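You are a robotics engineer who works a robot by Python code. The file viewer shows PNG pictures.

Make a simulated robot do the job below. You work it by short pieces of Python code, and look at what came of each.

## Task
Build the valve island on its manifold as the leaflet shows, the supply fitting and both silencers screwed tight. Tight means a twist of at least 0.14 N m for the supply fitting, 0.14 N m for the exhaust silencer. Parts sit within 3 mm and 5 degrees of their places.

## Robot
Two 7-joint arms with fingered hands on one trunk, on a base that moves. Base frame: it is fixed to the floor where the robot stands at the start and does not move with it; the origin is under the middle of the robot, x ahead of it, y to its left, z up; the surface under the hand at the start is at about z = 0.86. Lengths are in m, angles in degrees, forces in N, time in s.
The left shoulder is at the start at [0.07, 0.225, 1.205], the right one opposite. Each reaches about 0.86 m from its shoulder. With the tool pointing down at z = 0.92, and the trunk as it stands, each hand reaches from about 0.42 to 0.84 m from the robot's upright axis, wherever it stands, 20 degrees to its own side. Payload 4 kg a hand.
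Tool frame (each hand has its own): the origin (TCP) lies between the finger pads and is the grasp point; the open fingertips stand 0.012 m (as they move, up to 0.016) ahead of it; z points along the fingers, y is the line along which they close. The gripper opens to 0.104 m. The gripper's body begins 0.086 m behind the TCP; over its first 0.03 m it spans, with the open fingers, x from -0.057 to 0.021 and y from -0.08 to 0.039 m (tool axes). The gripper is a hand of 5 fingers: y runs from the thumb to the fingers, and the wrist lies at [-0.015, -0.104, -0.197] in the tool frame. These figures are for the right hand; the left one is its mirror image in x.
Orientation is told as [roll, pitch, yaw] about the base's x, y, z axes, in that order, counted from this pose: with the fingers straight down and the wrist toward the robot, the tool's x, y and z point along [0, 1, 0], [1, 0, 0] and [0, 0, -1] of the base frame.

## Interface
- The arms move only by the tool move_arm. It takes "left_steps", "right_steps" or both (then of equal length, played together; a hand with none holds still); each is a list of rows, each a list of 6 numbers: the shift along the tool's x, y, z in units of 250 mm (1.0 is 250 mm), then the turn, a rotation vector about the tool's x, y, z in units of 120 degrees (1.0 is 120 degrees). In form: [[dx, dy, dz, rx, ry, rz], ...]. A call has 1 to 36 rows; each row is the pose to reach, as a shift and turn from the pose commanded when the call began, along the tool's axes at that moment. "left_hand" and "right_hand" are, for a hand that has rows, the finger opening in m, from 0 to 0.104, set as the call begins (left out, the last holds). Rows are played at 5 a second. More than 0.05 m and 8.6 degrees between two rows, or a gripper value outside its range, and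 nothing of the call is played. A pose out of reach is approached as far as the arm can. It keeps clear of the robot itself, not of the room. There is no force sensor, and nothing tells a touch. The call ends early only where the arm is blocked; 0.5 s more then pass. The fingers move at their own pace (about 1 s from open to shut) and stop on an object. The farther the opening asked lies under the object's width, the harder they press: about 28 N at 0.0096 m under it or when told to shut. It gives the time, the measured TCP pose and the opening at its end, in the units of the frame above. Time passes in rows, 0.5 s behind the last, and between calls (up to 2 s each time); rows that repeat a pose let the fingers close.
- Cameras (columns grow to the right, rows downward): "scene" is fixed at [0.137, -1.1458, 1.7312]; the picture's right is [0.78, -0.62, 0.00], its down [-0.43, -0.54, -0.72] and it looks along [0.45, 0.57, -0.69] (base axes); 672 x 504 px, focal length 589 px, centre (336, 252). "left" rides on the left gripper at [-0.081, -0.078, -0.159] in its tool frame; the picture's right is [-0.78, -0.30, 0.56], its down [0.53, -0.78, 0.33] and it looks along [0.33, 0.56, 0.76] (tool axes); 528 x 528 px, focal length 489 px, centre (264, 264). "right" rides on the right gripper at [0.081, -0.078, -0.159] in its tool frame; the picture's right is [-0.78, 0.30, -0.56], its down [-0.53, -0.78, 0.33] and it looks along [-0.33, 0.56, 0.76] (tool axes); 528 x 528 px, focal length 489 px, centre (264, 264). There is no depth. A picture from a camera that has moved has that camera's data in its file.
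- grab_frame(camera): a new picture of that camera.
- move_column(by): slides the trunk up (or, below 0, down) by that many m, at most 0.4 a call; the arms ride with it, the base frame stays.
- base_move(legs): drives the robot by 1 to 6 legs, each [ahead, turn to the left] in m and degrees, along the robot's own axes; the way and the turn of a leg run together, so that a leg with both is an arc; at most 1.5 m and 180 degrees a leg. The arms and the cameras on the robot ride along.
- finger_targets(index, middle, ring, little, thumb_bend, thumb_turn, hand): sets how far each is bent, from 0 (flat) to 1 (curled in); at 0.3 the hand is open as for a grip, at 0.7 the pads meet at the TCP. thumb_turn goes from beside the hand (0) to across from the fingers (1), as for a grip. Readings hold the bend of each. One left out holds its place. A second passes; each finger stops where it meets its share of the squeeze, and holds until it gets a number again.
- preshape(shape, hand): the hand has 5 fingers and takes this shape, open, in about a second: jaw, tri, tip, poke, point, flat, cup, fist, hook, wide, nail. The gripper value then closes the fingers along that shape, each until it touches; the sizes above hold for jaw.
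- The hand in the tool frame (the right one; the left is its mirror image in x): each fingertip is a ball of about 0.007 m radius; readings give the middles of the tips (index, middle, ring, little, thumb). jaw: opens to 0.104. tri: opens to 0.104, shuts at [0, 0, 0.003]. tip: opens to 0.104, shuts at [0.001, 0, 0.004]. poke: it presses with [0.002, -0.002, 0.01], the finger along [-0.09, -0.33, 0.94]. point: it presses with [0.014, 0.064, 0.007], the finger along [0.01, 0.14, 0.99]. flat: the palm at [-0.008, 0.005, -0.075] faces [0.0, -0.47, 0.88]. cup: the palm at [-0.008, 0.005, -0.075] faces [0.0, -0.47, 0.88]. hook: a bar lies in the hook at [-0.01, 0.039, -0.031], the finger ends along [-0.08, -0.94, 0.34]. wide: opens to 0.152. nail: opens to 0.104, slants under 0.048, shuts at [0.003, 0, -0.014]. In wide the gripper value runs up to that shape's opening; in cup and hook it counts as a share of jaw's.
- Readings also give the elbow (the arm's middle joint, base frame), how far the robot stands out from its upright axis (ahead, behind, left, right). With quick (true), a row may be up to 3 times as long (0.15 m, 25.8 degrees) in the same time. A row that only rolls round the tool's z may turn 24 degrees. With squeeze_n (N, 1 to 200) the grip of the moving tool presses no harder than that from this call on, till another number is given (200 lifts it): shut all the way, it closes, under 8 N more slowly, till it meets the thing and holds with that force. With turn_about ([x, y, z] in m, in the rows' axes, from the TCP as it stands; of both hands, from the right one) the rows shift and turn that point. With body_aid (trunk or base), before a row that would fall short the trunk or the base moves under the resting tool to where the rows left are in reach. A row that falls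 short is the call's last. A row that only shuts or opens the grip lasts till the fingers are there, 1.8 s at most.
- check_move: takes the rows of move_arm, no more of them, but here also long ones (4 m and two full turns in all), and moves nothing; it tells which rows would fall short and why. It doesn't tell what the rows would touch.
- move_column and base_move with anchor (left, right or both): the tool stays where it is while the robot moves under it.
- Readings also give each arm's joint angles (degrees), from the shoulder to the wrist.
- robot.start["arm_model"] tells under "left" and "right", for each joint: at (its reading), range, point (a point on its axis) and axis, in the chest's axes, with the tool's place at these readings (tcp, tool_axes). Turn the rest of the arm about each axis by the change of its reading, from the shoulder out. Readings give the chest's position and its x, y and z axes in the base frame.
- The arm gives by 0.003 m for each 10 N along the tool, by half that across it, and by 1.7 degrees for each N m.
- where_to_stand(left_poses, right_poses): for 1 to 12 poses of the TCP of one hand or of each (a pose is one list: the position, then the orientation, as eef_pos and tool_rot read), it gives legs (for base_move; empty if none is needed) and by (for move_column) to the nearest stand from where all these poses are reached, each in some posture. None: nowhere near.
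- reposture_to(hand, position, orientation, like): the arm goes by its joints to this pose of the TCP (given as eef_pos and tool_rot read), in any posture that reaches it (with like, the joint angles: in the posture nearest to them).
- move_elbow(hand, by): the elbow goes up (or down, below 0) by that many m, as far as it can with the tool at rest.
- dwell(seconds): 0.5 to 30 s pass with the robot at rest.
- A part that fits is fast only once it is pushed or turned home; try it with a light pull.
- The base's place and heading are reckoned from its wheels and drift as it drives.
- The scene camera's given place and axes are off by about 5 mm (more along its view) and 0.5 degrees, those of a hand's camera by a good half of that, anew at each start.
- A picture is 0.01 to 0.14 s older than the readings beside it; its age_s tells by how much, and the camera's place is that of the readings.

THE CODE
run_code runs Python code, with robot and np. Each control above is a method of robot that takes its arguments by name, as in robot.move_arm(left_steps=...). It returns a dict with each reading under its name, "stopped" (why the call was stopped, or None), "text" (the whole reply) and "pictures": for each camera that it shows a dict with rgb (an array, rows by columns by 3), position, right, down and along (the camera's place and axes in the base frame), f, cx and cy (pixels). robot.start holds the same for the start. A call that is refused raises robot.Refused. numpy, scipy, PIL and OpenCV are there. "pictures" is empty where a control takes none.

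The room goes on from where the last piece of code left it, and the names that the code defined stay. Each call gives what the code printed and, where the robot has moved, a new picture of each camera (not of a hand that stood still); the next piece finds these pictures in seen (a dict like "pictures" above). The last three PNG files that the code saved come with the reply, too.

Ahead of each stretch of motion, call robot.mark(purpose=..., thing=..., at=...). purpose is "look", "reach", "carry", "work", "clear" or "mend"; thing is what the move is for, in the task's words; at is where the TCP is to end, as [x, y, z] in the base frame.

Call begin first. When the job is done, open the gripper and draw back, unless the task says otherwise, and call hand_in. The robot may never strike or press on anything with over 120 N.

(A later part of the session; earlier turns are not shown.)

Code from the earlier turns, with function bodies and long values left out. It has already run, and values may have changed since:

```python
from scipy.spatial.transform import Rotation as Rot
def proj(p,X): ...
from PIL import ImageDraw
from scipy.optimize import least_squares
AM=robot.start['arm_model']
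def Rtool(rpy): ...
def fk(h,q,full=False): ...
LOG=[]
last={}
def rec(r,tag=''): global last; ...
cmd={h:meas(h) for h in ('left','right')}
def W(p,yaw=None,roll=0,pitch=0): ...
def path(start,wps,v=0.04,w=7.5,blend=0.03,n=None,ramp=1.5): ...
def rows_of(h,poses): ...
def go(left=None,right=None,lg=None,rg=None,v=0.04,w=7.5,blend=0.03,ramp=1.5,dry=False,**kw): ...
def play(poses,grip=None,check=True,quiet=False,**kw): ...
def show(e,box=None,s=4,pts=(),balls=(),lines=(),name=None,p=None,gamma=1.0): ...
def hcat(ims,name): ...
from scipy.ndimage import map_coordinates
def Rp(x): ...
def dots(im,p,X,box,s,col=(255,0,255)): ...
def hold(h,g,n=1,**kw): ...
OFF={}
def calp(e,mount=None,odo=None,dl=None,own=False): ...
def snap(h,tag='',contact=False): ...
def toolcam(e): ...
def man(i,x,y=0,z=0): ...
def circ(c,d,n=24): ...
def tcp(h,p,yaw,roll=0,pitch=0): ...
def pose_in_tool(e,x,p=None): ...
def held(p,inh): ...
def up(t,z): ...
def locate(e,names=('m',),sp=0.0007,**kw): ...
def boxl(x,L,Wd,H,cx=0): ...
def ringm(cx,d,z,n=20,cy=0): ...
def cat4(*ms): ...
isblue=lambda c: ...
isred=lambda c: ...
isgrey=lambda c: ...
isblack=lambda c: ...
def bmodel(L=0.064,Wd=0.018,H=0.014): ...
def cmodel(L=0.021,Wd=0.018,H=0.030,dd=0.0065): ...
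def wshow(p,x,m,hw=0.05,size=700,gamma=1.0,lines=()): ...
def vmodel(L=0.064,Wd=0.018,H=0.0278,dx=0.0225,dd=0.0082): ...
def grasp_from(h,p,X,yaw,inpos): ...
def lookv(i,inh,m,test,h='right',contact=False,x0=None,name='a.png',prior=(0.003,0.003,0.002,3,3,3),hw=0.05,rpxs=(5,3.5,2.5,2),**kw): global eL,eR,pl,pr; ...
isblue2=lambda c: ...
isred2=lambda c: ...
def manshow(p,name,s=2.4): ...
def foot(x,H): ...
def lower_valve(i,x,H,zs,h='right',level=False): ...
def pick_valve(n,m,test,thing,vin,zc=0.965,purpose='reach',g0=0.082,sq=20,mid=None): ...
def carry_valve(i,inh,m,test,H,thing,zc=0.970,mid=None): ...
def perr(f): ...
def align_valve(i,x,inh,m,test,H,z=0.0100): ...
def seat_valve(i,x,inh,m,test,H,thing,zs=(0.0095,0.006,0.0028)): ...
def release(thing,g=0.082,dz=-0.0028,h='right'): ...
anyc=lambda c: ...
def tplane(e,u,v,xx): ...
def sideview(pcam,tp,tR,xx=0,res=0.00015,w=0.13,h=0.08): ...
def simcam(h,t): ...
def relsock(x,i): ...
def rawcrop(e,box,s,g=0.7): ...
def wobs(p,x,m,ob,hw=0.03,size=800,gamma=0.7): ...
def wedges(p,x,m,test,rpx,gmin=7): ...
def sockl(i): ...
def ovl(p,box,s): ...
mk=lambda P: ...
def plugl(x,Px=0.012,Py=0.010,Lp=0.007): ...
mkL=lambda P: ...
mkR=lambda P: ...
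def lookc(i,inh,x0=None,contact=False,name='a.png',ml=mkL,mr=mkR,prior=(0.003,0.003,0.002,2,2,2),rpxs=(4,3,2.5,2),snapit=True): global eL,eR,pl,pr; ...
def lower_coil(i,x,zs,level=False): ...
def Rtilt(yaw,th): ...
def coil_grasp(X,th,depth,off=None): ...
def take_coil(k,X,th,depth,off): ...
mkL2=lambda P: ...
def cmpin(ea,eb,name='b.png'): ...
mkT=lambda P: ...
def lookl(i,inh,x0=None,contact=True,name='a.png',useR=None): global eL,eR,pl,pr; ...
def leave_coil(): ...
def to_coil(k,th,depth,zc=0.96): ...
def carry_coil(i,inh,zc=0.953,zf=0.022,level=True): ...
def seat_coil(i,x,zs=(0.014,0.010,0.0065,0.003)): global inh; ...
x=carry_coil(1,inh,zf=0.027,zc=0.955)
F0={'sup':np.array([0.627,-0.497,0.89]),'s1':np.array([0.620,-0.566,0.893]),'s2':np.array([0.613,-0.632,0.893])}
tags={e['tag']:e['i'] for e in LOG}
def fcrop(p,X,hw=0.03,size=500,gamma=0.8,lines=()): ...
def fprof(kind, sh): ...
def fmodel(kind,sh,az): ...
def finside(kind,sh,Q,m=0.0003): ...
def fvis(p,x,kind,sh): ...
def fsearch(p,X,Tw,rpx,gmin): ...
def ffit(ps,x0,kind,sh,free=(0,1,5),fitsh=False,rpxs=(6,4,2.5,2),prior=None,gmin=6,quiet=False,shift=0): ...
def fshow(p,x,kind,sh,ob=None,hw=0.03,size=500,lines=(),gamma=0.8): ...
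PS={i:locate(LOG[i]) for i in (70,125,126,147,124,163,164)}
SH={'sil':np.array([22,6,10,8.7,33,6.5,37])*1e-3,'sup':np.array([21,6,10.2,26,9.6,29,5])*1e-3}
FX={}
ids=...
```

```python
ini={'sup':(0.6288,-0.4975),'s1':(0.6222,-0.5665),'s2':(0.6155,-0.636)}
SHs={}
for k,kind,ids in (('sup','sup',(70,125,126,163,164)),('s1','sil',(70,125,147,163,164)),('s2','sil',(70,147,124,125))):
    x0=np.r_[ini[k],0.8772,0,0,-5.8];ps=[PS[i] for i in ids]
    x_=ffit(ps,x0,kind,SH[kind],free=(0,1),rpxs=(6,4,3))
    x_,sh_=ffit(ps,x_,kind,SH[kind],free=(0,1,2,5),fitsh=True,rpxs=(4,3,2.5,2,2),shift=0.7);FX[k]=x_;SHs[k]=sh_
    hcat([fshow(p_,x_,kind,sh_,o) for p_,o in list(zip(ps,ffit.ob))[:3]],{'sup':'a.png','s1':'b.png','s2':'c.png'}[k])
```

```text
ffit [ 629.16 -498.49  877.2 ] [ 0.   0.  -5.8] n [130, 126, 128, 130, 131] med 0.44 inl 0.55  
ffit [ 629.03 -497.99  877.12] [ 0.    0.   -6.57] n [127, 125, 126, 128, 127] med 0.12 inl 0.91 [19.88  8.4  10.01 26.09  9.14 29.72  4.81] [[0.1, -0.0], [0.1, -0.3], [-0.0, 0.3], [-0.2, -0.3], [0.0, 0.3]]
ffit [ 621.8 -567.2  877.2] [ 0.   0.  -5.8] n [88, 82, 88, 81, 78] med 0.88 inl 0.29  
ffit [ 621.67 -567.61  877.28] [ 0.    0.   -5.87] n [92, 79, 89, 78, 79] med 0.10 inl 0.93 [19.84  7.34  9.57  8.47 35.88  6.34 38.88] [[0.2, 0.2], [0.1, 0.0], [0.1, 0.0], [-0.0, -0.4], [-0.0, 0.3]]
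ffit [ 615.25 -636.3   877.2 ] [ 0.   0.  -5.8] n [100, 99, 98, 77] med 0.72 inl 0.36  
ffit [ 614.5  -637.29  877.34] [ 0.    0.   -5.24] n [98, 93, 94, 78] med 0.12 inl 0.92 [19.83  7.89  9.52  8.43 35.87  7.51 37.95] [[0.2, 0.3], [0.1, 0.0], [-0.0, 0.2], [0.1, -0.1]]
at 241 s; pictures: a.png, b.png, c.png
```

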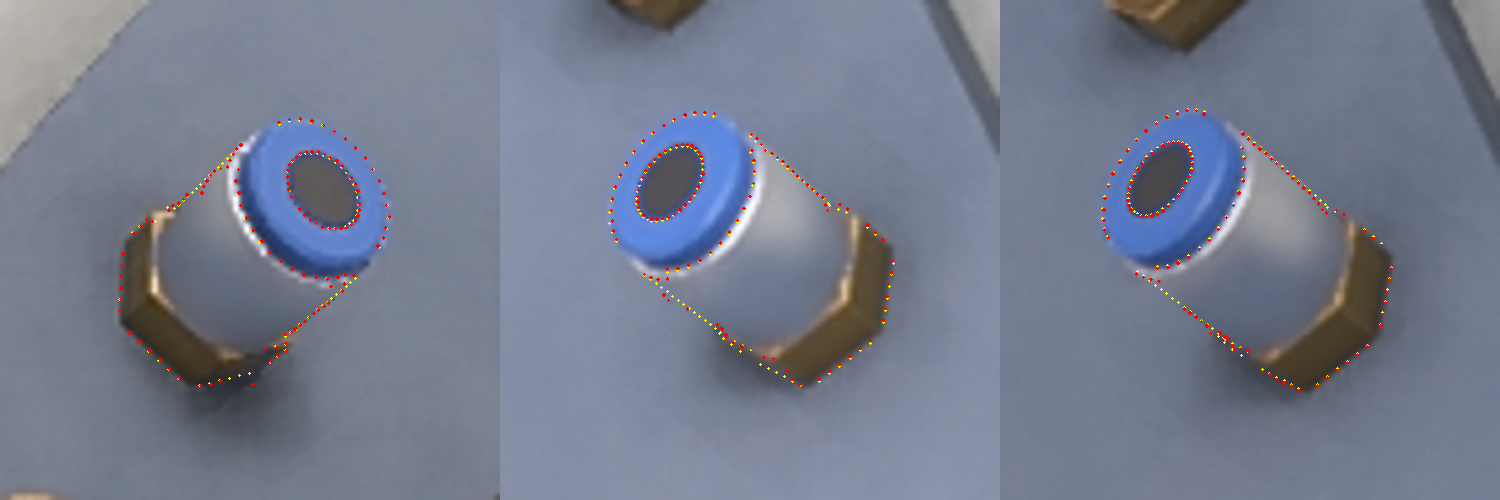

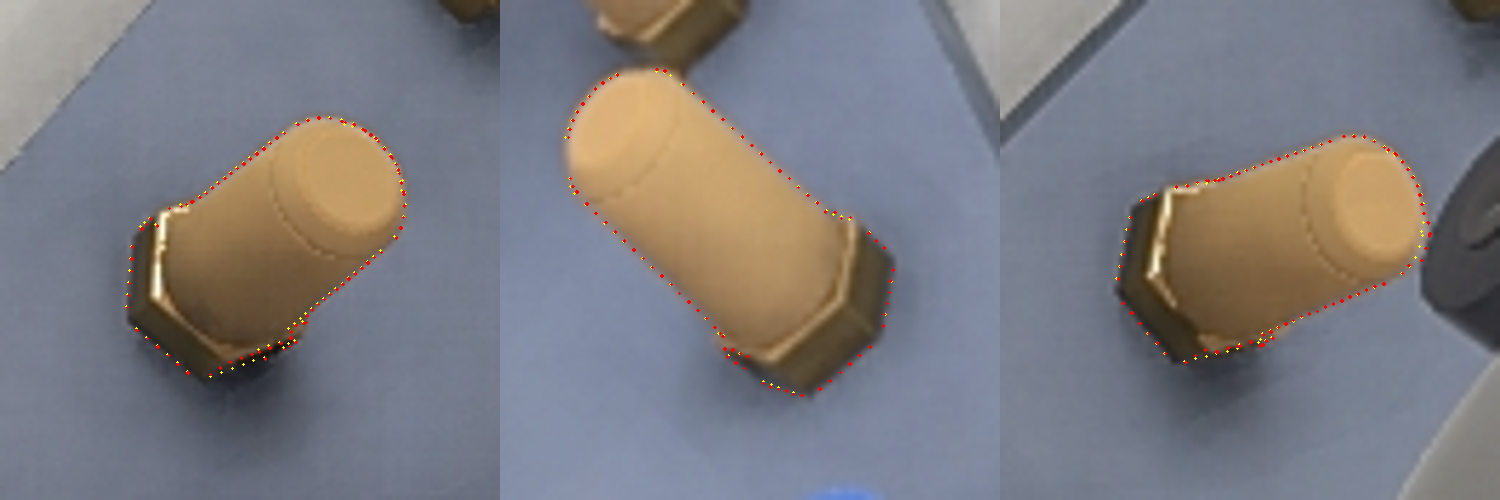

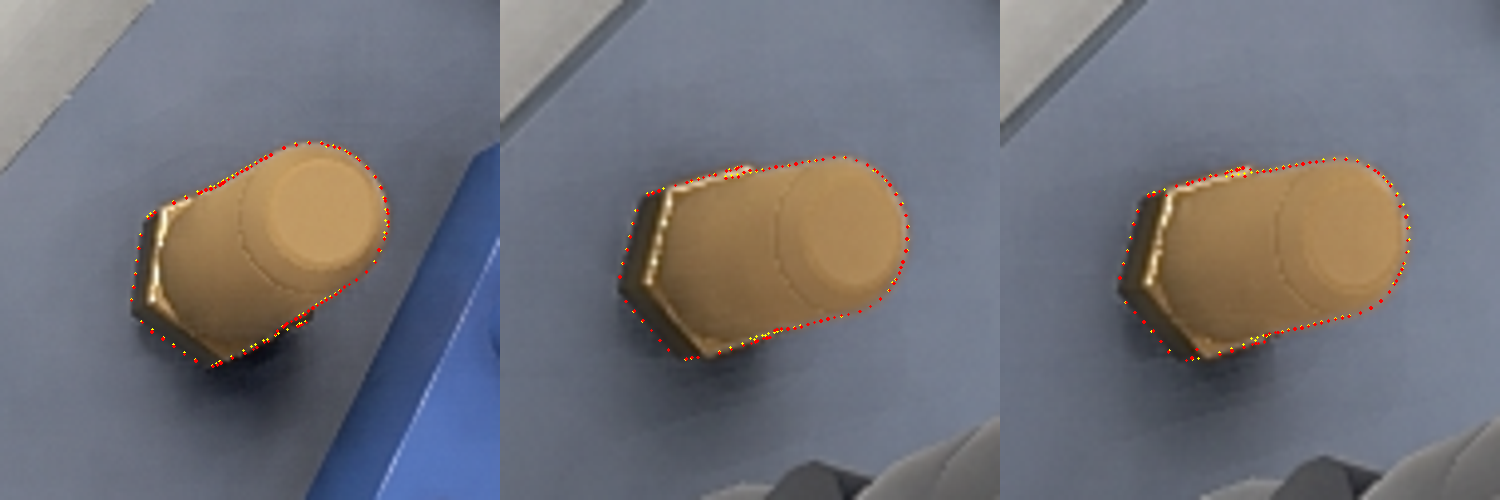

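```python
SH['sup']=SHs['sup'].copy();SH['sup'][1]=0.008;SH['sil']=np.array([19.85,7.7,9.55,8.45,35.9,6.8,38.6])*1e-3
PORT={'sup':man(3.5,-0.0111,0.1352),'s1':man(3.5,0.0409,0.1352),'s2':man(3.5,0.0409,-0.1352)};print(PORT)
def chk(h,poses): return robot.check_move(**{h+'_steps':rows_of(h,poses)})['text']
P=PORT['sup']+[0,0,0.024];S=np.r_[FX['sup'][:2],0.897]
pre=[up(cmd['left'],0.97),W(np.r_[S[:2],0.97],-80),W(S,-80),W(np.r_[S[:2],0.98],-80),W(np.r_[P[:2],0.98],-30),W(P,-30)]
print(chk('left',pre+[W(P,y) for y in range(-20,81,10)]))
print(chk('left',pre+[W(P,y) for y in range(-40,-241,-10)]))
print({k:v for k,v in last.items() if 'allow' in k})
```

```text
{'sup': array([ 0.4888, -0.2672,  0.8951]), 's1': array([ 0.5406, -0.2725,  0.8951]), 's2': array([ 0.5128, -0.5415,  0.8951])}
left hand would fall short: row 5, 17 (row 5: joint 4 at its end (1 is at the shoulder); short by 0.024 m and 4.0 degrees; the last pose is in reach with the trunk moved by -0.1 m; with body_aid the robot looks for a place from which the rows are in reach)
left fingertips at the last pose, as now bent (base frame): [[0.492, -0.253, 0.916], [0.48, -0.268, 0.979], [0.463, -0.266, 0.986], [0.451, -0.266, 0.99], [0.488, -0.279, 0.917]]
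left hand would fall short: row 5 (row 5: joint 4 at its end (1 is at the shoulder); short by 0.024 m and 4.0 degrees; another posture of the arm reaches the last pose; with body_aid the robot looks for a place from which the rows are in reach)
left fingertips at the last pose, as now bent (base frame): [[0.483, -0.254, 0.916], [0.483, -0.273, 0.979], [0.469, -0.282, 0.986], [0.46, -0.29, 0.99], [0.497, -0.276, 0.917]]
{"left joints allow a turn about the tool's z of": [170.0, -10.0]}
at 241 s; pictures: scene
```

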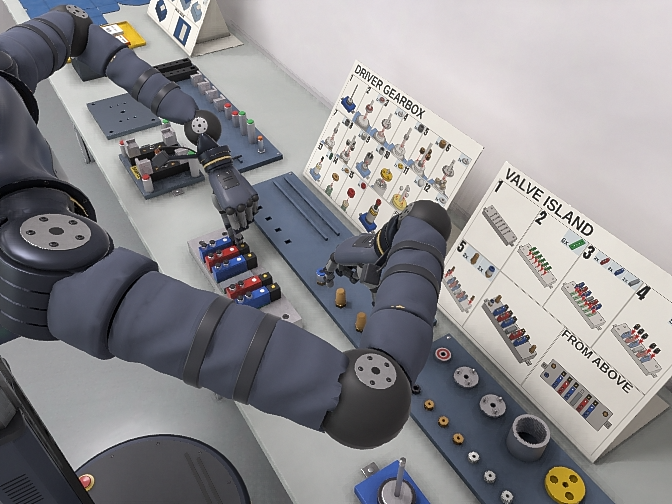

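```python
st=(0.1318,-0.4249,-5.7,1.299)
def track(h,poses,q0,st=st,ns=0.0):
    q=np.array(q0,float);out=[];rg=np.array(AM[h]['range']);mid=rg.mean(1);hw=(rg[:,1]-rg[:,0])/2
    Rb=Rot.from_euler('z',st[2],degrees=True).as_matrix()
    for (X,Rw) in poses:
        pos=Rb.T@(X-[st[0],st[1],st[3]]);R=Rb.T@Rw
        for k in range(30):
            p,Rt,pts,ax=fk(h,q,True);e=np.r_[pos-p,0.2*Rot.from_matrix(R@Rt.T).as_rotvec()];J=np.vstack([np.cross(ax,p-pts).T,0.2*ax.T]);Ji=J.T@np.linalg.inv(J@J.T+1e-6*np.eye(6))
            dq=Ji@e+(np.eye(7)-Ji@J)@(-((q-mid)/hw)**5*ns*(k<5));dq*=min(1,0.2/np.abs(dq).max());q=np.clip(q+np.degrees(dq),rg[:,0],rg[:,1])
        out.append((q.copy(),np.linalg.norm(e),Rb@pts[3]+[st[0],st[1],st[3]]))
    return out
for nm,h,q0,y0,rngs in (('sup','left',last['left_joint angles'],-95,((-95,-260,-15),(-95,70,15))),('s1','left',last['left_joint angles'],-95,((-95,-260,-15),(-95,70,15))),('s2','right',last['right_joint angles'],105,((105,230,15),(105,-80,-15)))):
    P=PORT[nm]+[0,0,0.025];print(nm)
    res_={}
    for a,b,c in rngs:
        ys=np.arange(a,b,c/5);o=track(h,[W(P,y) for y in ys],q0,ns=0.01)
        for y,(q,e,el) in list(zip(ys,o))[::5]: res_[round(y)]=(np.round(q).astype(int),round(e*1e3,1),np.round(el,2))
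    for y in sorted(res_): print('  ',y,*res_[y])
```

```text
sup
   -245 [  82   30 -116  114   88  -99 -152] 0.0 [ 0.53 -0.09  1.25]
   -230 [  80   33 -112  111   94  -97 -144] 0.0 [ 0.52 -0.07  1.24]
   -215 [  79   36 -110  108   99  -94 -136] 0.0 [ 0.51 -0.06  1.24]
   -200 [  78   39 -108  106  103  -90 -128] 0.0 [ 0.5  -0.04  1.24]
   -185 [  78   43 -108  106  107  -85 -120] 0.0 [ 0.49 -0.02  1.24]
   -170 [  78   47 -108  106  111  -78 -112] 0.0 [ 0.48 -0.    1.24]
   -155 [  78   51 -108  108  113  -70 -103] 0.0 [0.46 0.02 1.25]
   -140 [  79   56 -110  110  114  -61  -94] 0.0 [0.44 0.03 1.25]
   -125 [  80   60 -113  114  113  -52  -83] 0.0 [0.43 0.05 1.26]
   -110 [  82   64 -117  118  109  -41  -70] 0.0 [0.41 0.06 1.27]
   -95 [  86   67 -123  122   99  -31  -51] 0.0 [0.39 0.07 1.28]
   -80 [  83   71 -122  127   76  -26  -21] 0.0 [0.38 0.08 1.27]
   -65 [  73   74 -113  132   48  -29   14] 0.0 [0.36 0.09 1.26]
   -50 [  62   74 -104  136   27  -37   42] 0.0 [0.35 0.09 1.24]
   -35 [ 54  72 -99 139  14 -50  63] 0.0 [0.35 0.09 1.23]
   -20 [ 49  68 -96 141   8 -65  79] 0.0 [0.36 0.08 1.2 ]
   -5 [ 45  62 -93 142   5 -80  91] 0.0 [0.37 0.06 1.18]
   10 [ 42  56 -90 141   6 -95 102] 0.0 [0.38 0.04 1.15]
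   25 [  39   49  -85  139    9 -108  112] 0.0 [0.39 0.01 1.12]
   40 [  47   44  -91  136   19 -115  131] 13.3 [ 0.43 -0.01  1.12]
   55 [  66   37 -109  132   42 -115  160] 0.4 [ 0.49 -0.05  1.18]
s1
   -245 [  82   29 -114  104   88 -100 -161] 0.0 [ 0.53 -0.1   1.25]
   -230 [  80   30 -110  100   94 -100 -152] 0.0 [ 0.53 -0.09  1.24]
   -215 [  79   32 -108   97  100  -98 -144] 0.0 [ 0.52 -0.08  1.24]
   -200 [  78   35 -106   95  105  -94 -135] 0.0 [ 0.51 -0.06  1.23]
   -185 [  77   38 -105   94  109  -89 -126] 0.0 [ 0.5  -0.04  1.23]
   -170 [  77   42 -104   95  113  -83 -117] 0.0 [ 0.49 -0.03  1.24]
   -155 [  77   46 -104   96  116  -76 -108] 0.0 [ 0.48 -0.01  1.24]
   -140 [  77   51 -106   99  118  -67  -99] 0.0 [0.46 0.01 1.24]
   -125 [  78   55 -108  103  118  -57  -88] 0.0 [0.45 0.03 1.25]
   -110 [  80   59 -112  108  116  -46  -76] 0.0 [0.43 0.05 1.26]
   -95 [  84   62 -118  113  109  -34  -59] 0.0 [0.42 0.06 1.27]
   -80 [  85   65 -120  118   91  -26  -31] 0.0 [0.41 0.07 1.27]
   -65 [  79   68 -115  123   61  -27    6] 0.0 [0.39 0.08 1.26]
   -50 [  68   69 -105  128   38  -35   36] 0.0 [0.38 0.08 1.24]
   -35 [ 60  68 -99 131  24 -47  58] 0.0 [0.37 0.08 1.23]
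   -20 [ 55  65 -95 134  16 -61  75] 0.0 [0.38 0.07 1.21]
   -5 [ 52  60 -92 135  14 -76  88] 0.0 [0.39 0.05 1.18]
   10 [ 49  54 -89 134  14 -90 100] 0.0 [0.41 0.03 1.16]
   25 [  47   48  -85  132   16 -103  110] 0.0 [0.42 0.01 1.14]
   40 [  44   42  -81  128   19 -114  121] 0.0 [ 0.43 -0.02  1.12]
   55 [  60   38  -96  124   37 -115  146] 1.3 [ 0.48 -0.04  1.16]
s2
   -75 [   0  -18  -33  109  -58 -115   76] 0.0 [ 0.21 -0.55  0.99]
   -60 [   2   -8  -39  115  -47 -115   71] 0.0 [ 0.21 -0.6   0.97]
   -45 [   9    6  -48  120  -29 -115   73] 6.4 [ 0.24 -0.68  0.98]
   -30 [  30   24  -70  124   -1 -114   91] 0.0 [ 0.33 -0.79  1.03]
   -15 [  32   30  -72  128    3 -103   82] 0.0 [ 0.32 -0.82  1.05]
   0 [ 34  36 -73 130   8 -90  73] 0.0 [ 0.32 -0.85  1.07]
   15 [ 37  42 -75 130  15 -77  61] 0.0 [ 0.32 -0.88  1.1 ]
   30 [ 42  47 -77 129  24 -65  48] 0.0 [ 0.32 -0.9   1.12]
   45 [ 47  49 -80 126  36 -54  30] 0.0 [ 0.32 -0.91  1.15]
   60 [ 54  50 -85 122  53 -46   9] 0.0 [ 0.34 -0.91  1.17]
   75 [ 59  49 -88 117  71 -44 -16] 0.0 [ 0.35 -0.91  1.18]
   90 [ 61  47 -89 112  87 -48 -40] 0.0 [ 0.37 -0.9   1.18]
   105 [ 63  43 -89 106  97 -56 -59] 0.0 [ 0.38 -0.89  1.18]
   120 [ 64  39 -88 101 103 -65 -74] 0.0 [ 0.4  -0.87  1.18]
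   135 [ 65  34 -88  96 105 -75 -86] 0.0 [ 0.42 -0.85  1.18]
   150 [ 66  30 -89  92 106 -83 -98] 0.0 [ 0.43 -0.83  1.18]
   165 [  68   25  -91   89  105  -90 -109] 0.0 [ 0.45 -0.81  1.18]
   180 [  69   21  -94   87  104  -96 -119] 0.0 [ 0.46 -0.79  1.19]
   195 [  71   18  -97   87  101 -101 -129] 0.0 [ 0.47 -0.77  1.19]
   210 [  73   15 -101   88   98 -103 -139] 0.0 [ 0.48 -0.75  1.2 ]
   225 [  76   12 -105   90   94 -105 -149] 0.0 [ 0.49 -0.74  1.21]
at 241 s; pictures: none, as the robot has not moved
```

```python
leave_coil()
S=FX['sup'][:3]
robot.mark(purpose='reach',thing='supply fitting',at=list(map(float,S+[0,0,0.021])))
go(left=[up(cmd['left'],0.96),tcp('left',[S[0]-0.002,S[1],0.96],-88)],v=0.04,blend=0.02)
rec(robot.preshape(shape='tri',hand='left'))
print(last['left_fingertips'],last['left_bend'],last['left_finger_gap'])
go(left=[up(cmd['left'],0.930)],lg=0.029,v=0.008)
print(last['left_fingertips'],last['left_bend'],last['left_finger_gap'])
e=snap('left','sup above');p=calp(e)
x=ffit([p],FX['sup'],'sup',SH['sup'],free=(0,1),rpxs=(5,3,2.5,2));print('d',(x-FX['sup'])[:3]*1e3,'tp-cp',(p['tp']-e['cp'])*1e3)
fshow(p,x,'sup',SH['sup'],ffit.ob[0],hw=0.06,size=800).save('a.png')
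eR=snap('right','after K1');pr=locate(eR);show(pr,(180,0,400,210),5,p=pr,gamma=0.8).save('b.png')
```

```text
left t 242.6 pos [ 0.5403 -0.322   0.9466] [-0.5, -8.9, -94.5] dev mm [-1.5  2.   1.1] deg [-0.28  0.07 -0.11] gap 0.0185 q [  79.   60. -111.  112.  118.  -32.  -64.]
left t 244.6 pos [ 0.6258 -0.4992  0.9593] [-0.2, 0.1, -88.1] dev mm [-1.7  0.   0.4] deg [ 0.09  0.2  -0.1 ] gap 0.0187 q [  91.   22. -117.   91.  108.  -28.  -26.]
[[-0.0074, 0.0577, 0.0026], [0.009, 0.054, 0.0053], [0.0253, -0.0066, -0.0556], [0.0375, -0.0073, -0.062], [-0.0011, -0.0586, 0.0017]] [0.31, 0.34, 0.95, 0.96, 0.33, 0.97] 0.1004
left t 247.2 pos [ 0.6273 -0.4974  0.9316] [-0.2, 0.1, -88.1] dev mm [-0.2  1.8  1.6] deg [ 0.09  0.2  -0.1 ] gap 0.0284 q [  88.   20. -119.   88.  108.  -26.  -29.]
[[-0.0076, 0.0189, 0.0024], [0.0088, 0.0188, 0.0024], [0.0249, -0.0072, -0.0559], [0.0362, -0.0081, -0.063], [-0.001, -0.0157, 0.0017]] [0.61, 0.61, 0.96, 0.97, 0.61, 1.0] 0.0284
ffit [ 629.02 -497.82  877.12] [ 0.    0.   -6.57] n [120] med 0.23 inl 0.83  
d [-0.0114  0.1704  0.    ] tp-cp [-0.4117  1.2997  1.315 ]
loc2 right 104 med 0.11 0 [ 0.2   0.69  0.29  0.04 -0.01 -0.01]
at 247 s; pictures: scene, left, a.png, b.png
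```

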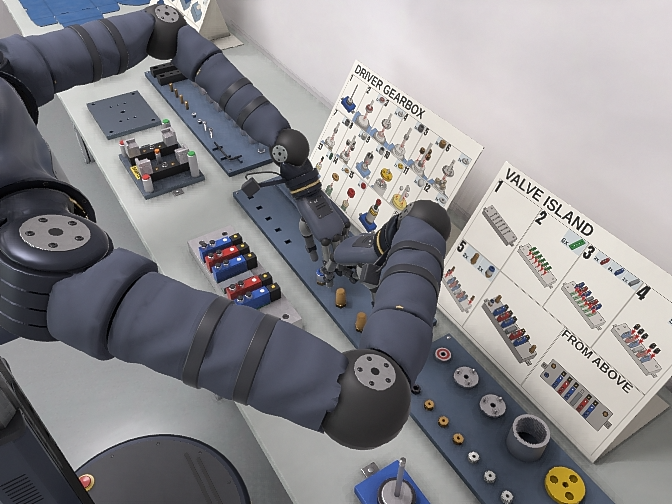

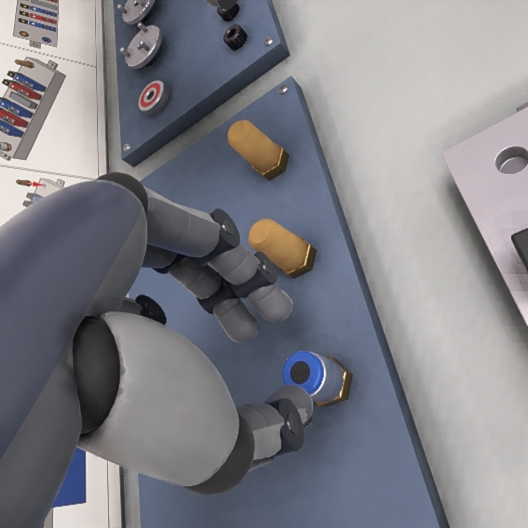

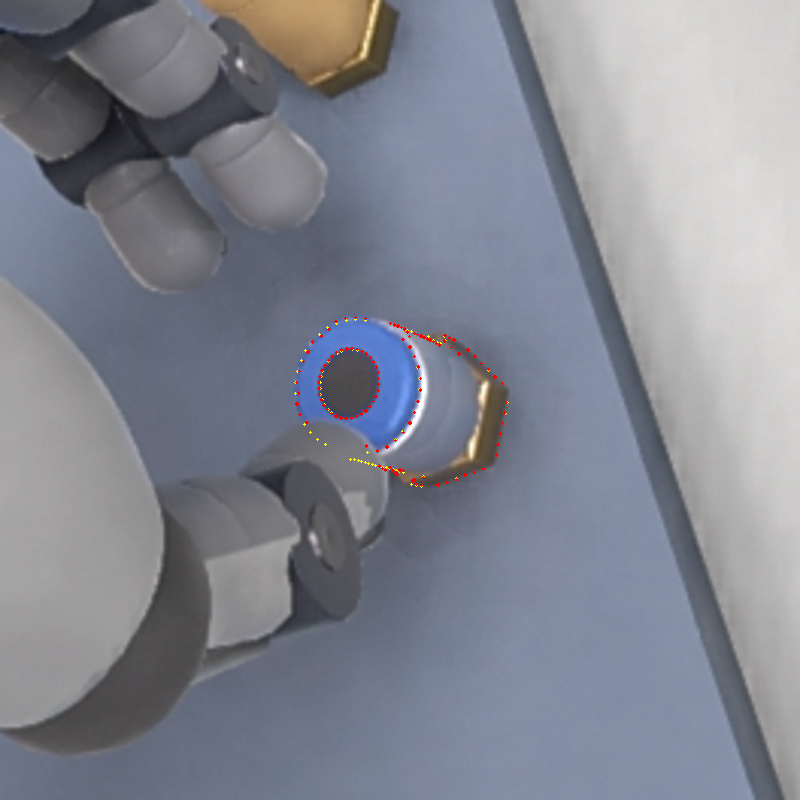

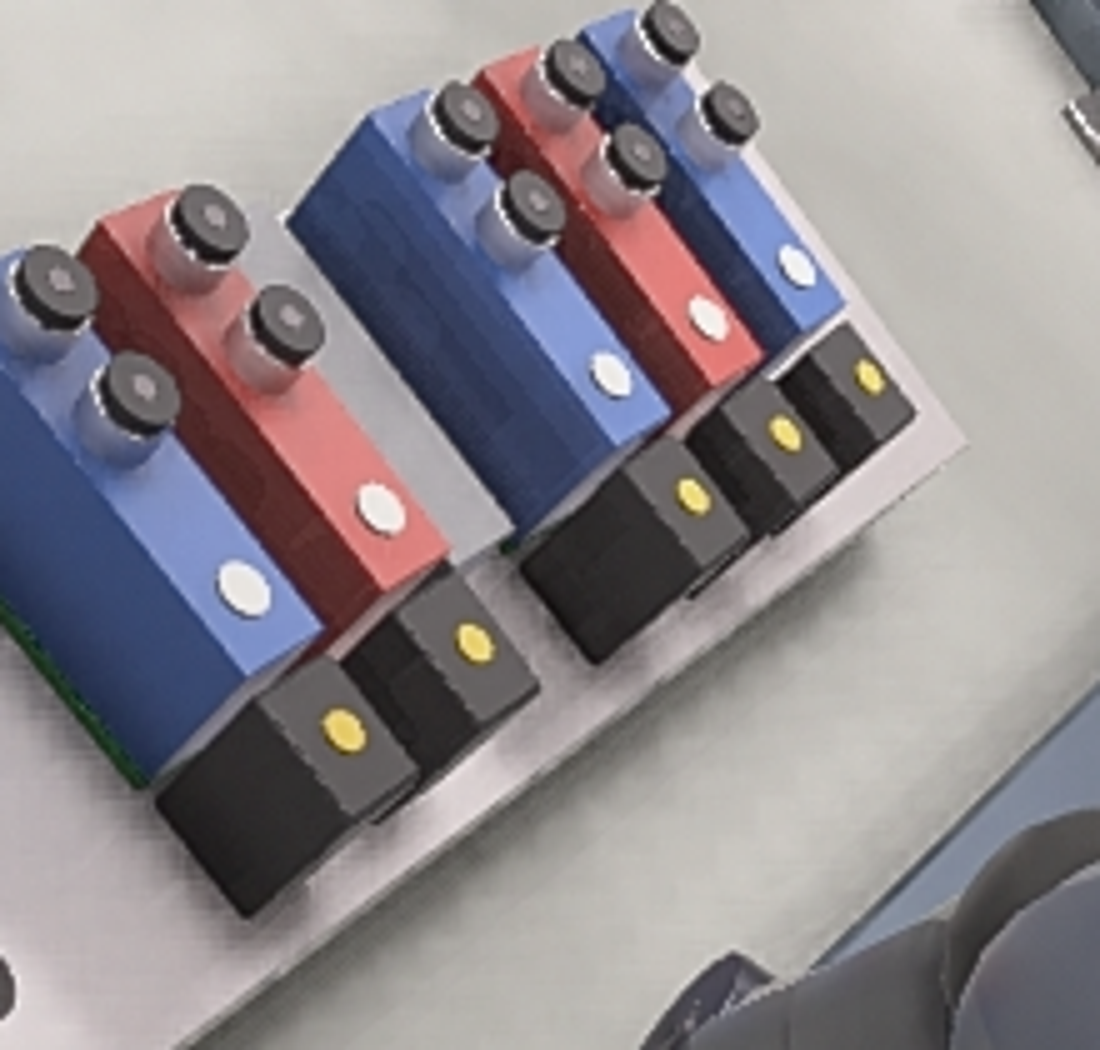

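```python
e=snap('left','sup above');p=calp(e)
print(last['t'],last['left_fingertips'],last['left_bend'],last['left_finger_gap'])
tc=toolcam(e);tp_=np.array(last['left_fingertips'])
im=show(tc,(180,250,340,470),5,p=tc,gamma=0.8)
d=ImageDraw.Draw(im)
for t_ in tp_[[0,1,4]]:
    u=proj(tc,t_);r=0.007*tc['f']/((t_-tc['position'])@tc['along'])*5;a,b=(u[0]-180)*5,(u[1]-250)*5;d.ellipse([a-r,b-r,a+r,b+r],outline=(255,255,0))
im.save('a.png')
```

```text
247.2 [[-0.0076, 0.0189, 0.0024], [0.0088, 0.0188, 0.0024], [0.0249, -0.0072, -0.0559], [0.0362, -0.0081, -0.063], [-0.001, -0.0157, 0.0017]] [0.61, 0.61, 0.96, 0.97, 0.61, 1.0] 0.0284
at 247 s; pictures: a.png
```

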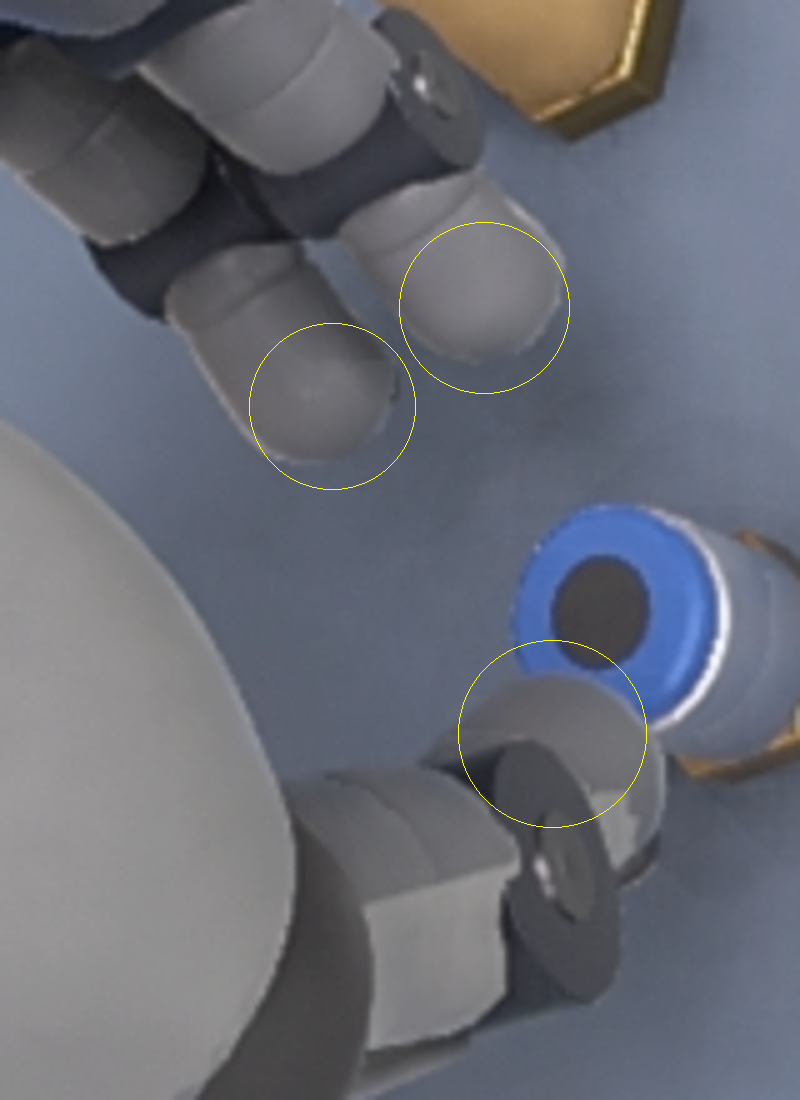

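```python
def tipov(e,box=(180,250,340,470),s=4):
    tc=toolcam(e);im=show(tc,box,s,p=tc,gamma=0.8);d=ImageDraw.Draw(im)
    for t_ in e['tips'][[0,1,4]]:
        u=proj(tc,t_);r=0.007*tc['f']/((t_-tc['position'])@tc['along'])*s;a,b=(u[0]-box[0])*s,(u[1]-box[1])*s;d.ellipse([a-r,b-r,a+r,b+r],outline=(255,255,0))
    return im
hcat([tipov(LOG[146]),tipov(e)],'a.png');print(LOG[146]['tips'],e['tips'],e.get('age_s'));print(last['text'])
```

```text
[[-0.0005  0.0202  0.0041]
 [ 0.009  -0.0043 -0.0484]
 [ 0.0254 -0.0074 -0.0553]
 [ 0.0363 -0.0083 -0.0614]
 [ 0.0004 -0.0207  0.0032]] [[-0.0076  0.0189  0.0024]
 [ 0.0088  0.0188  0.0024]
 [ 0.0249 -0.0072 -0.0559]
 [ 0.0362 -0.0081 -0.063 ]
 [-0.001  -0.0157  0.0017]] 0.094
t: 247.2
left_eef_pos: [0.6273, -0.4974, 0.9316]
left_tool_rot: [-0.2, 0.1, -88.1]
left_finger_gap: 0.0284
left_shape: tri
left_bend: [0.61, 0.61, 0.96, 0.97, 0.61, 1.0]
left_fingertips: [[-0.0076, 0.0189, 0.0024], [0.0088, 0.0188, 0.0024], [0.0249, -0.0072, -0.0559], [0.0362, -0.0081, -0.063], [-0.001, -0.0157, 0.0017]]
left_joint angles: [87.7, 20.5, -118.8, 88.2, 108.0, -25.6, -28.7]
left_elbow: [0.5468, -0.1365, 1.2809]
right_eef_pos: [0.58, -0.6503, 1.0004]
right_tool_rot: [0.0, -0.1, 104.8]
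right_finger_gap: 0.0809
right_shape: tip
right_bend: [0.38, 0.93, 0.95, 0.96, 0.39, 0.99]
right_fingertips: [[-0.0007, 0.0482, 0.0039], [-0.009, -0.004, -0.0476], [-0.0254, -0.0069, -0.0555], [-0.0371, -0.0088, -0.0618], [0.0002, -0.0485, 0.0031]]
right_joint angles: [69.9, 51.2, -80.6, 94.6, 112.8, -72.1, -74.9]
right_elbow: [0.3629, -0.9213, 1.2269]
left joints allow a turn about the tool's z of: [140.0, 0.0]
trunk travel left (down, up): [-0.799, 0.141]
robot x, y, heading: [0.1283, -0.4212, -5.5]
stands out: [0.576, 0.27, 0.402, 0.542]
chest position: [0.1318, -0.4232, 1.3041]
chest axes: [[0.9951, -0.0992, -0.0002], [0.0992, 0.9951, 0.0001], [0.0002, -0.0001, 1.0]]
at 247 s; pictures: a.png
```

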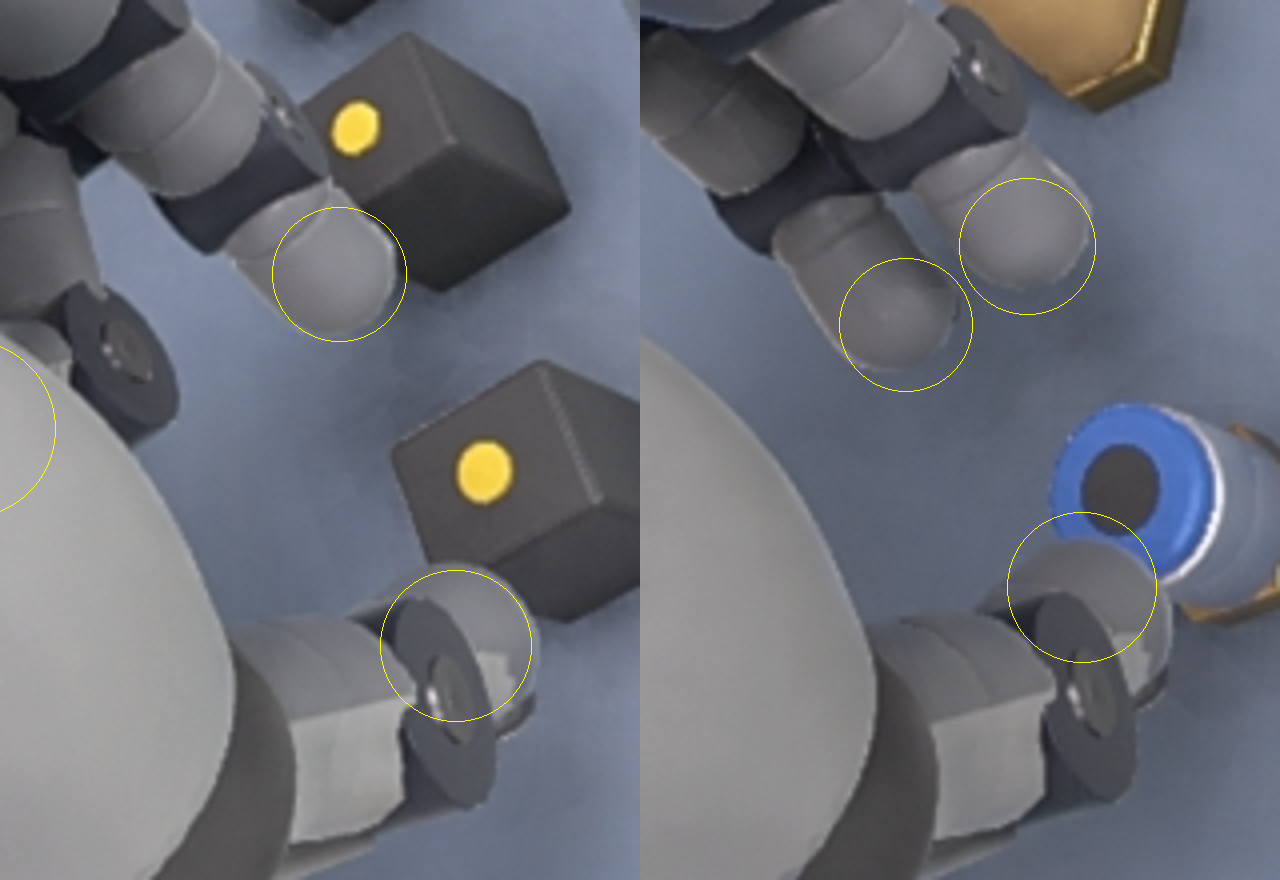

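```python
t=grasp_from('left',dict(tp=p['tp'],cp=e['cp']),x[:3],-88,(0.0003,0.002,0.0205))
go(left=[t],lg=0.033,v=0.008)
print(last['left_fingertips'])
hold('left',0,n=4,squeeze_n=20)
print(last['left_fingertips'],last['left_bend'])
e=snap('left','sup closed');p=calp(e)
def handmask(P,K,x): return np.ones(len(P),bool)
x=ffit([p],x,'sup',SH['sup'],free=(0,1,3,4,5),rpxs=(5,3,2.5,2),prior=(0.002,0.002,0.002,2,2,5));inh=pose_in_tool(e,x,p);print(inh[0]*1e3)
hcat([fshow(p,x,'sup',SH['sup'],ffit.ob[0],hw=0.04,size=800),tipov(e)],'a.png')
```

```text
left t 248.7 pos [ 0.6293 -0.4965  0.8975] [-0.2, 0.1, -88.1] dev mm [0.2 0.6 1.2] deg [ 0.09  0.2  -0.1 ] gap 0.0339 q [  83.   20. -118.   84.  107.  -25.  -32.]
[[-0.0089, 0.0244, 0.0039], [0.0091, 0.0235, 0.0027], [0.0248, -0.0073, -0.0561], [0.0352, -0.008, -0.0623], [0.0002, -0.0237, 0.0021]]
left t 250.8 pos [ 0.6294 -0.4966  0.8978] [-0.2, 0.1, -88.1] dev mm [0.3 0.5 1.5] deg [ 0.09  0.2  -0.1 ] gap 0.0133 q [  83.   20. -118.   84.  107.  -25.  -32.]
[[-0.009, 0.0105, 0.0041], [0.0089, 0.0141, 0.0032], [0.0254, -0.006, -0.0627], [0.0362, -0.0076, -0.0688], [0.0003, -0.0133, 0.0021]] [0.67, 0.65, 1.0, 1.0, 0.65, 1.0]
ffit [ 629.05 -497.38  877.12] [-1.35  0.87 -8.69] n [116] med 0.31 inl 0.72  
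[ 0.265   1.4158 20.4878]
at 251 s; pictures: scene, left, a.png
```

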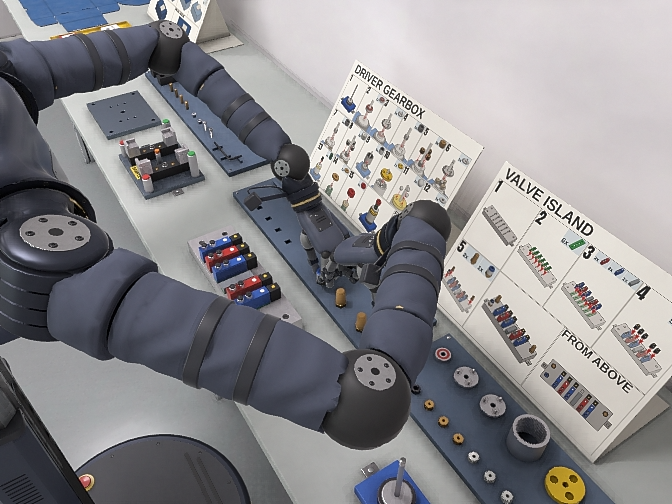

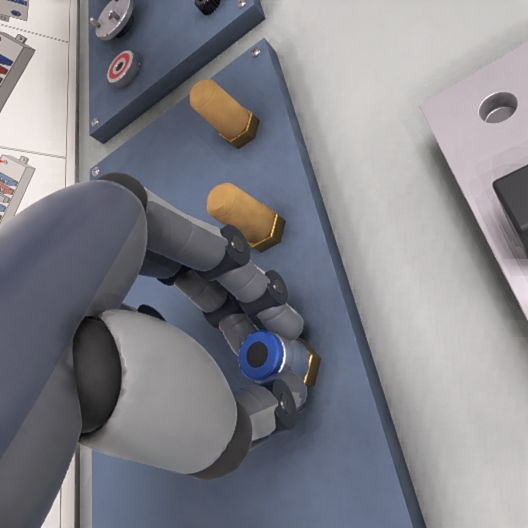

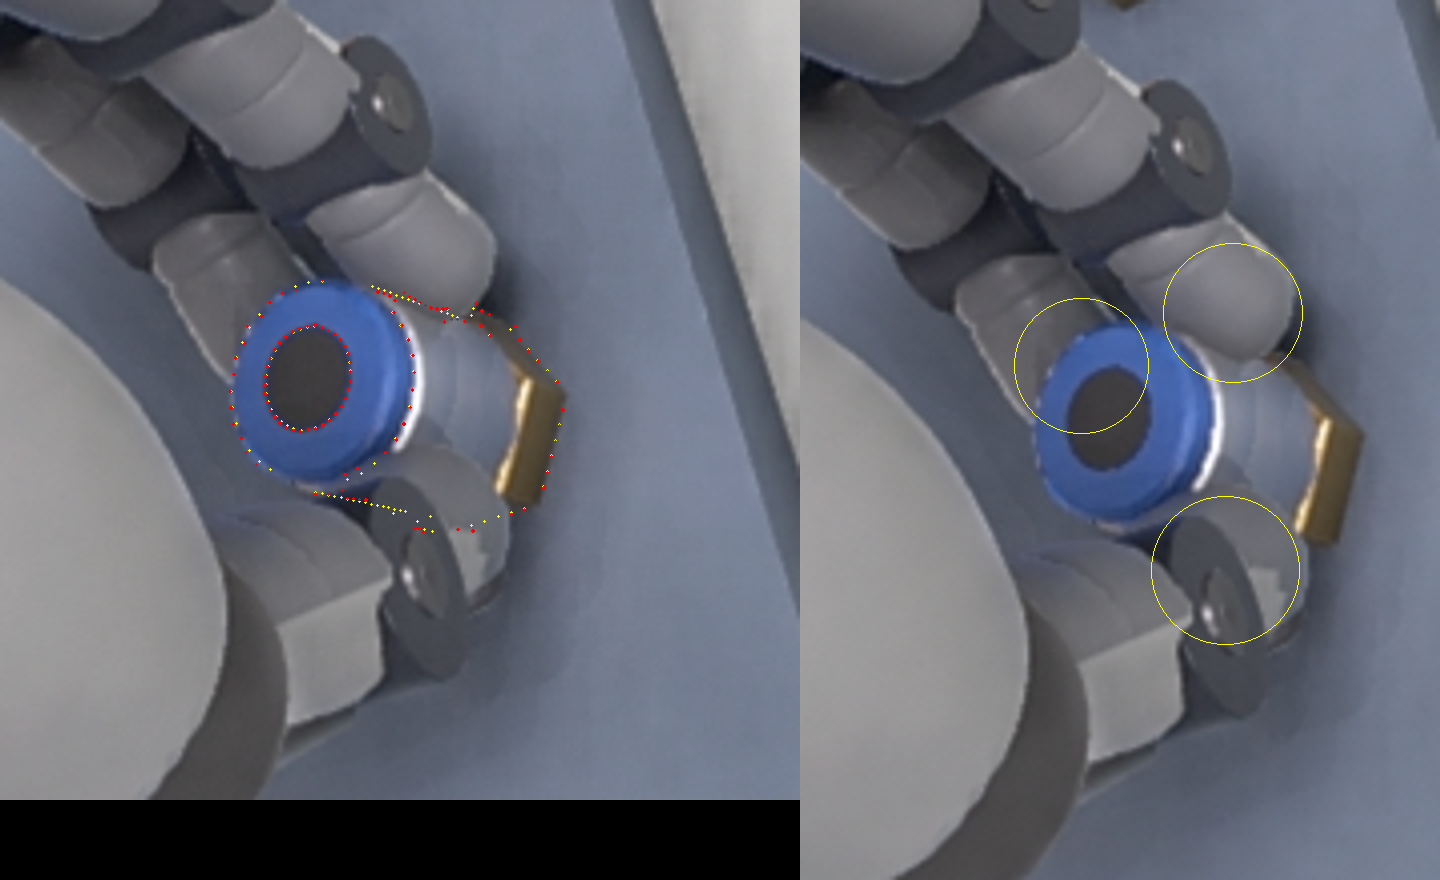

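```python
def port_cmd(h,inh,P,z,yaw,level=True):
    """tool command that holds the fitting upright with its hexagon's underside z above the port, hand turned to about yaw"""
    R=Rtool([0,0,yaw])
    if level:
        a=R@inh[1][:,2];ax=np.cross(a,[0,0,1.]);R=Rot.from_rotvec(ax/max(np.linalg.norm(ax),1e-9)*np.arcsin(np.linalg.norm(ax))).as_matrix()@R
    return (P+[0,0,z]-R@inh[0]-OFF[h],R)
e1=e
t=port_cmd('left',inh,PORT['sup'],0.030,-82,level=False)
robot.mark(purpose='carry',thing='supply fitting',at=list(map(float,PORT['sup']+[0,0,0.026])))
s0=cmd['left'];a=[up(s0,s0[0][2]+0.004),up(s0,s0[0][2]+0.013)]
ps=a+path(a[-1],[up(s0,0.98),up(t,0.98),t],0.04,7.5,0.02,ramp=1.3);print(len(ps))
play({'left':ps})
eL=snap('left','sup hover');eR=snap('right','sup hover');pl=locate(eL,sp=0.001);pr=locate(eR,sp=0.001)
x0=held(pl,inh);print((x0[:3]-PORT['sup'])*1e3,x0[3:],(pl['tp']-pl['cp'])*1e3)
ln=[circ(PORT['sup'],0.0127)]
hcat([fshow(p_,x0,'sup',SH['sup'],hw=0.045,size=800,lines=ln) for p_ in (pl,pr)],'a.png');cmpin(e1,eL)
```

```text
13
left t 253.9 pos [ 0.4871 -0.2656  0.9463] [-0.2, 0.0, -82.4] dev mm [-1.7  1.4  1.7] deg [-0.03  0.2  -0.4 ] gap 0.0119 q [  91.   72. -126.  129.   84.  -28.  -27.]
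loc2 left 98 med 0.22 0 [ 0.26 -0.34  0.24  0.01 -0.01  0.02]
loc2 right 87 med 0.13 0 [ 0.48  0.44  0.22  0.05 -0.01  0.06]
[-0.0789 -0.3444 30.544 ] [-1.43    0.8481 -2.9866] [-0.4538  0.9069  1.5942]
at 254 s; pictures: scene, left, a.png, b.png
```

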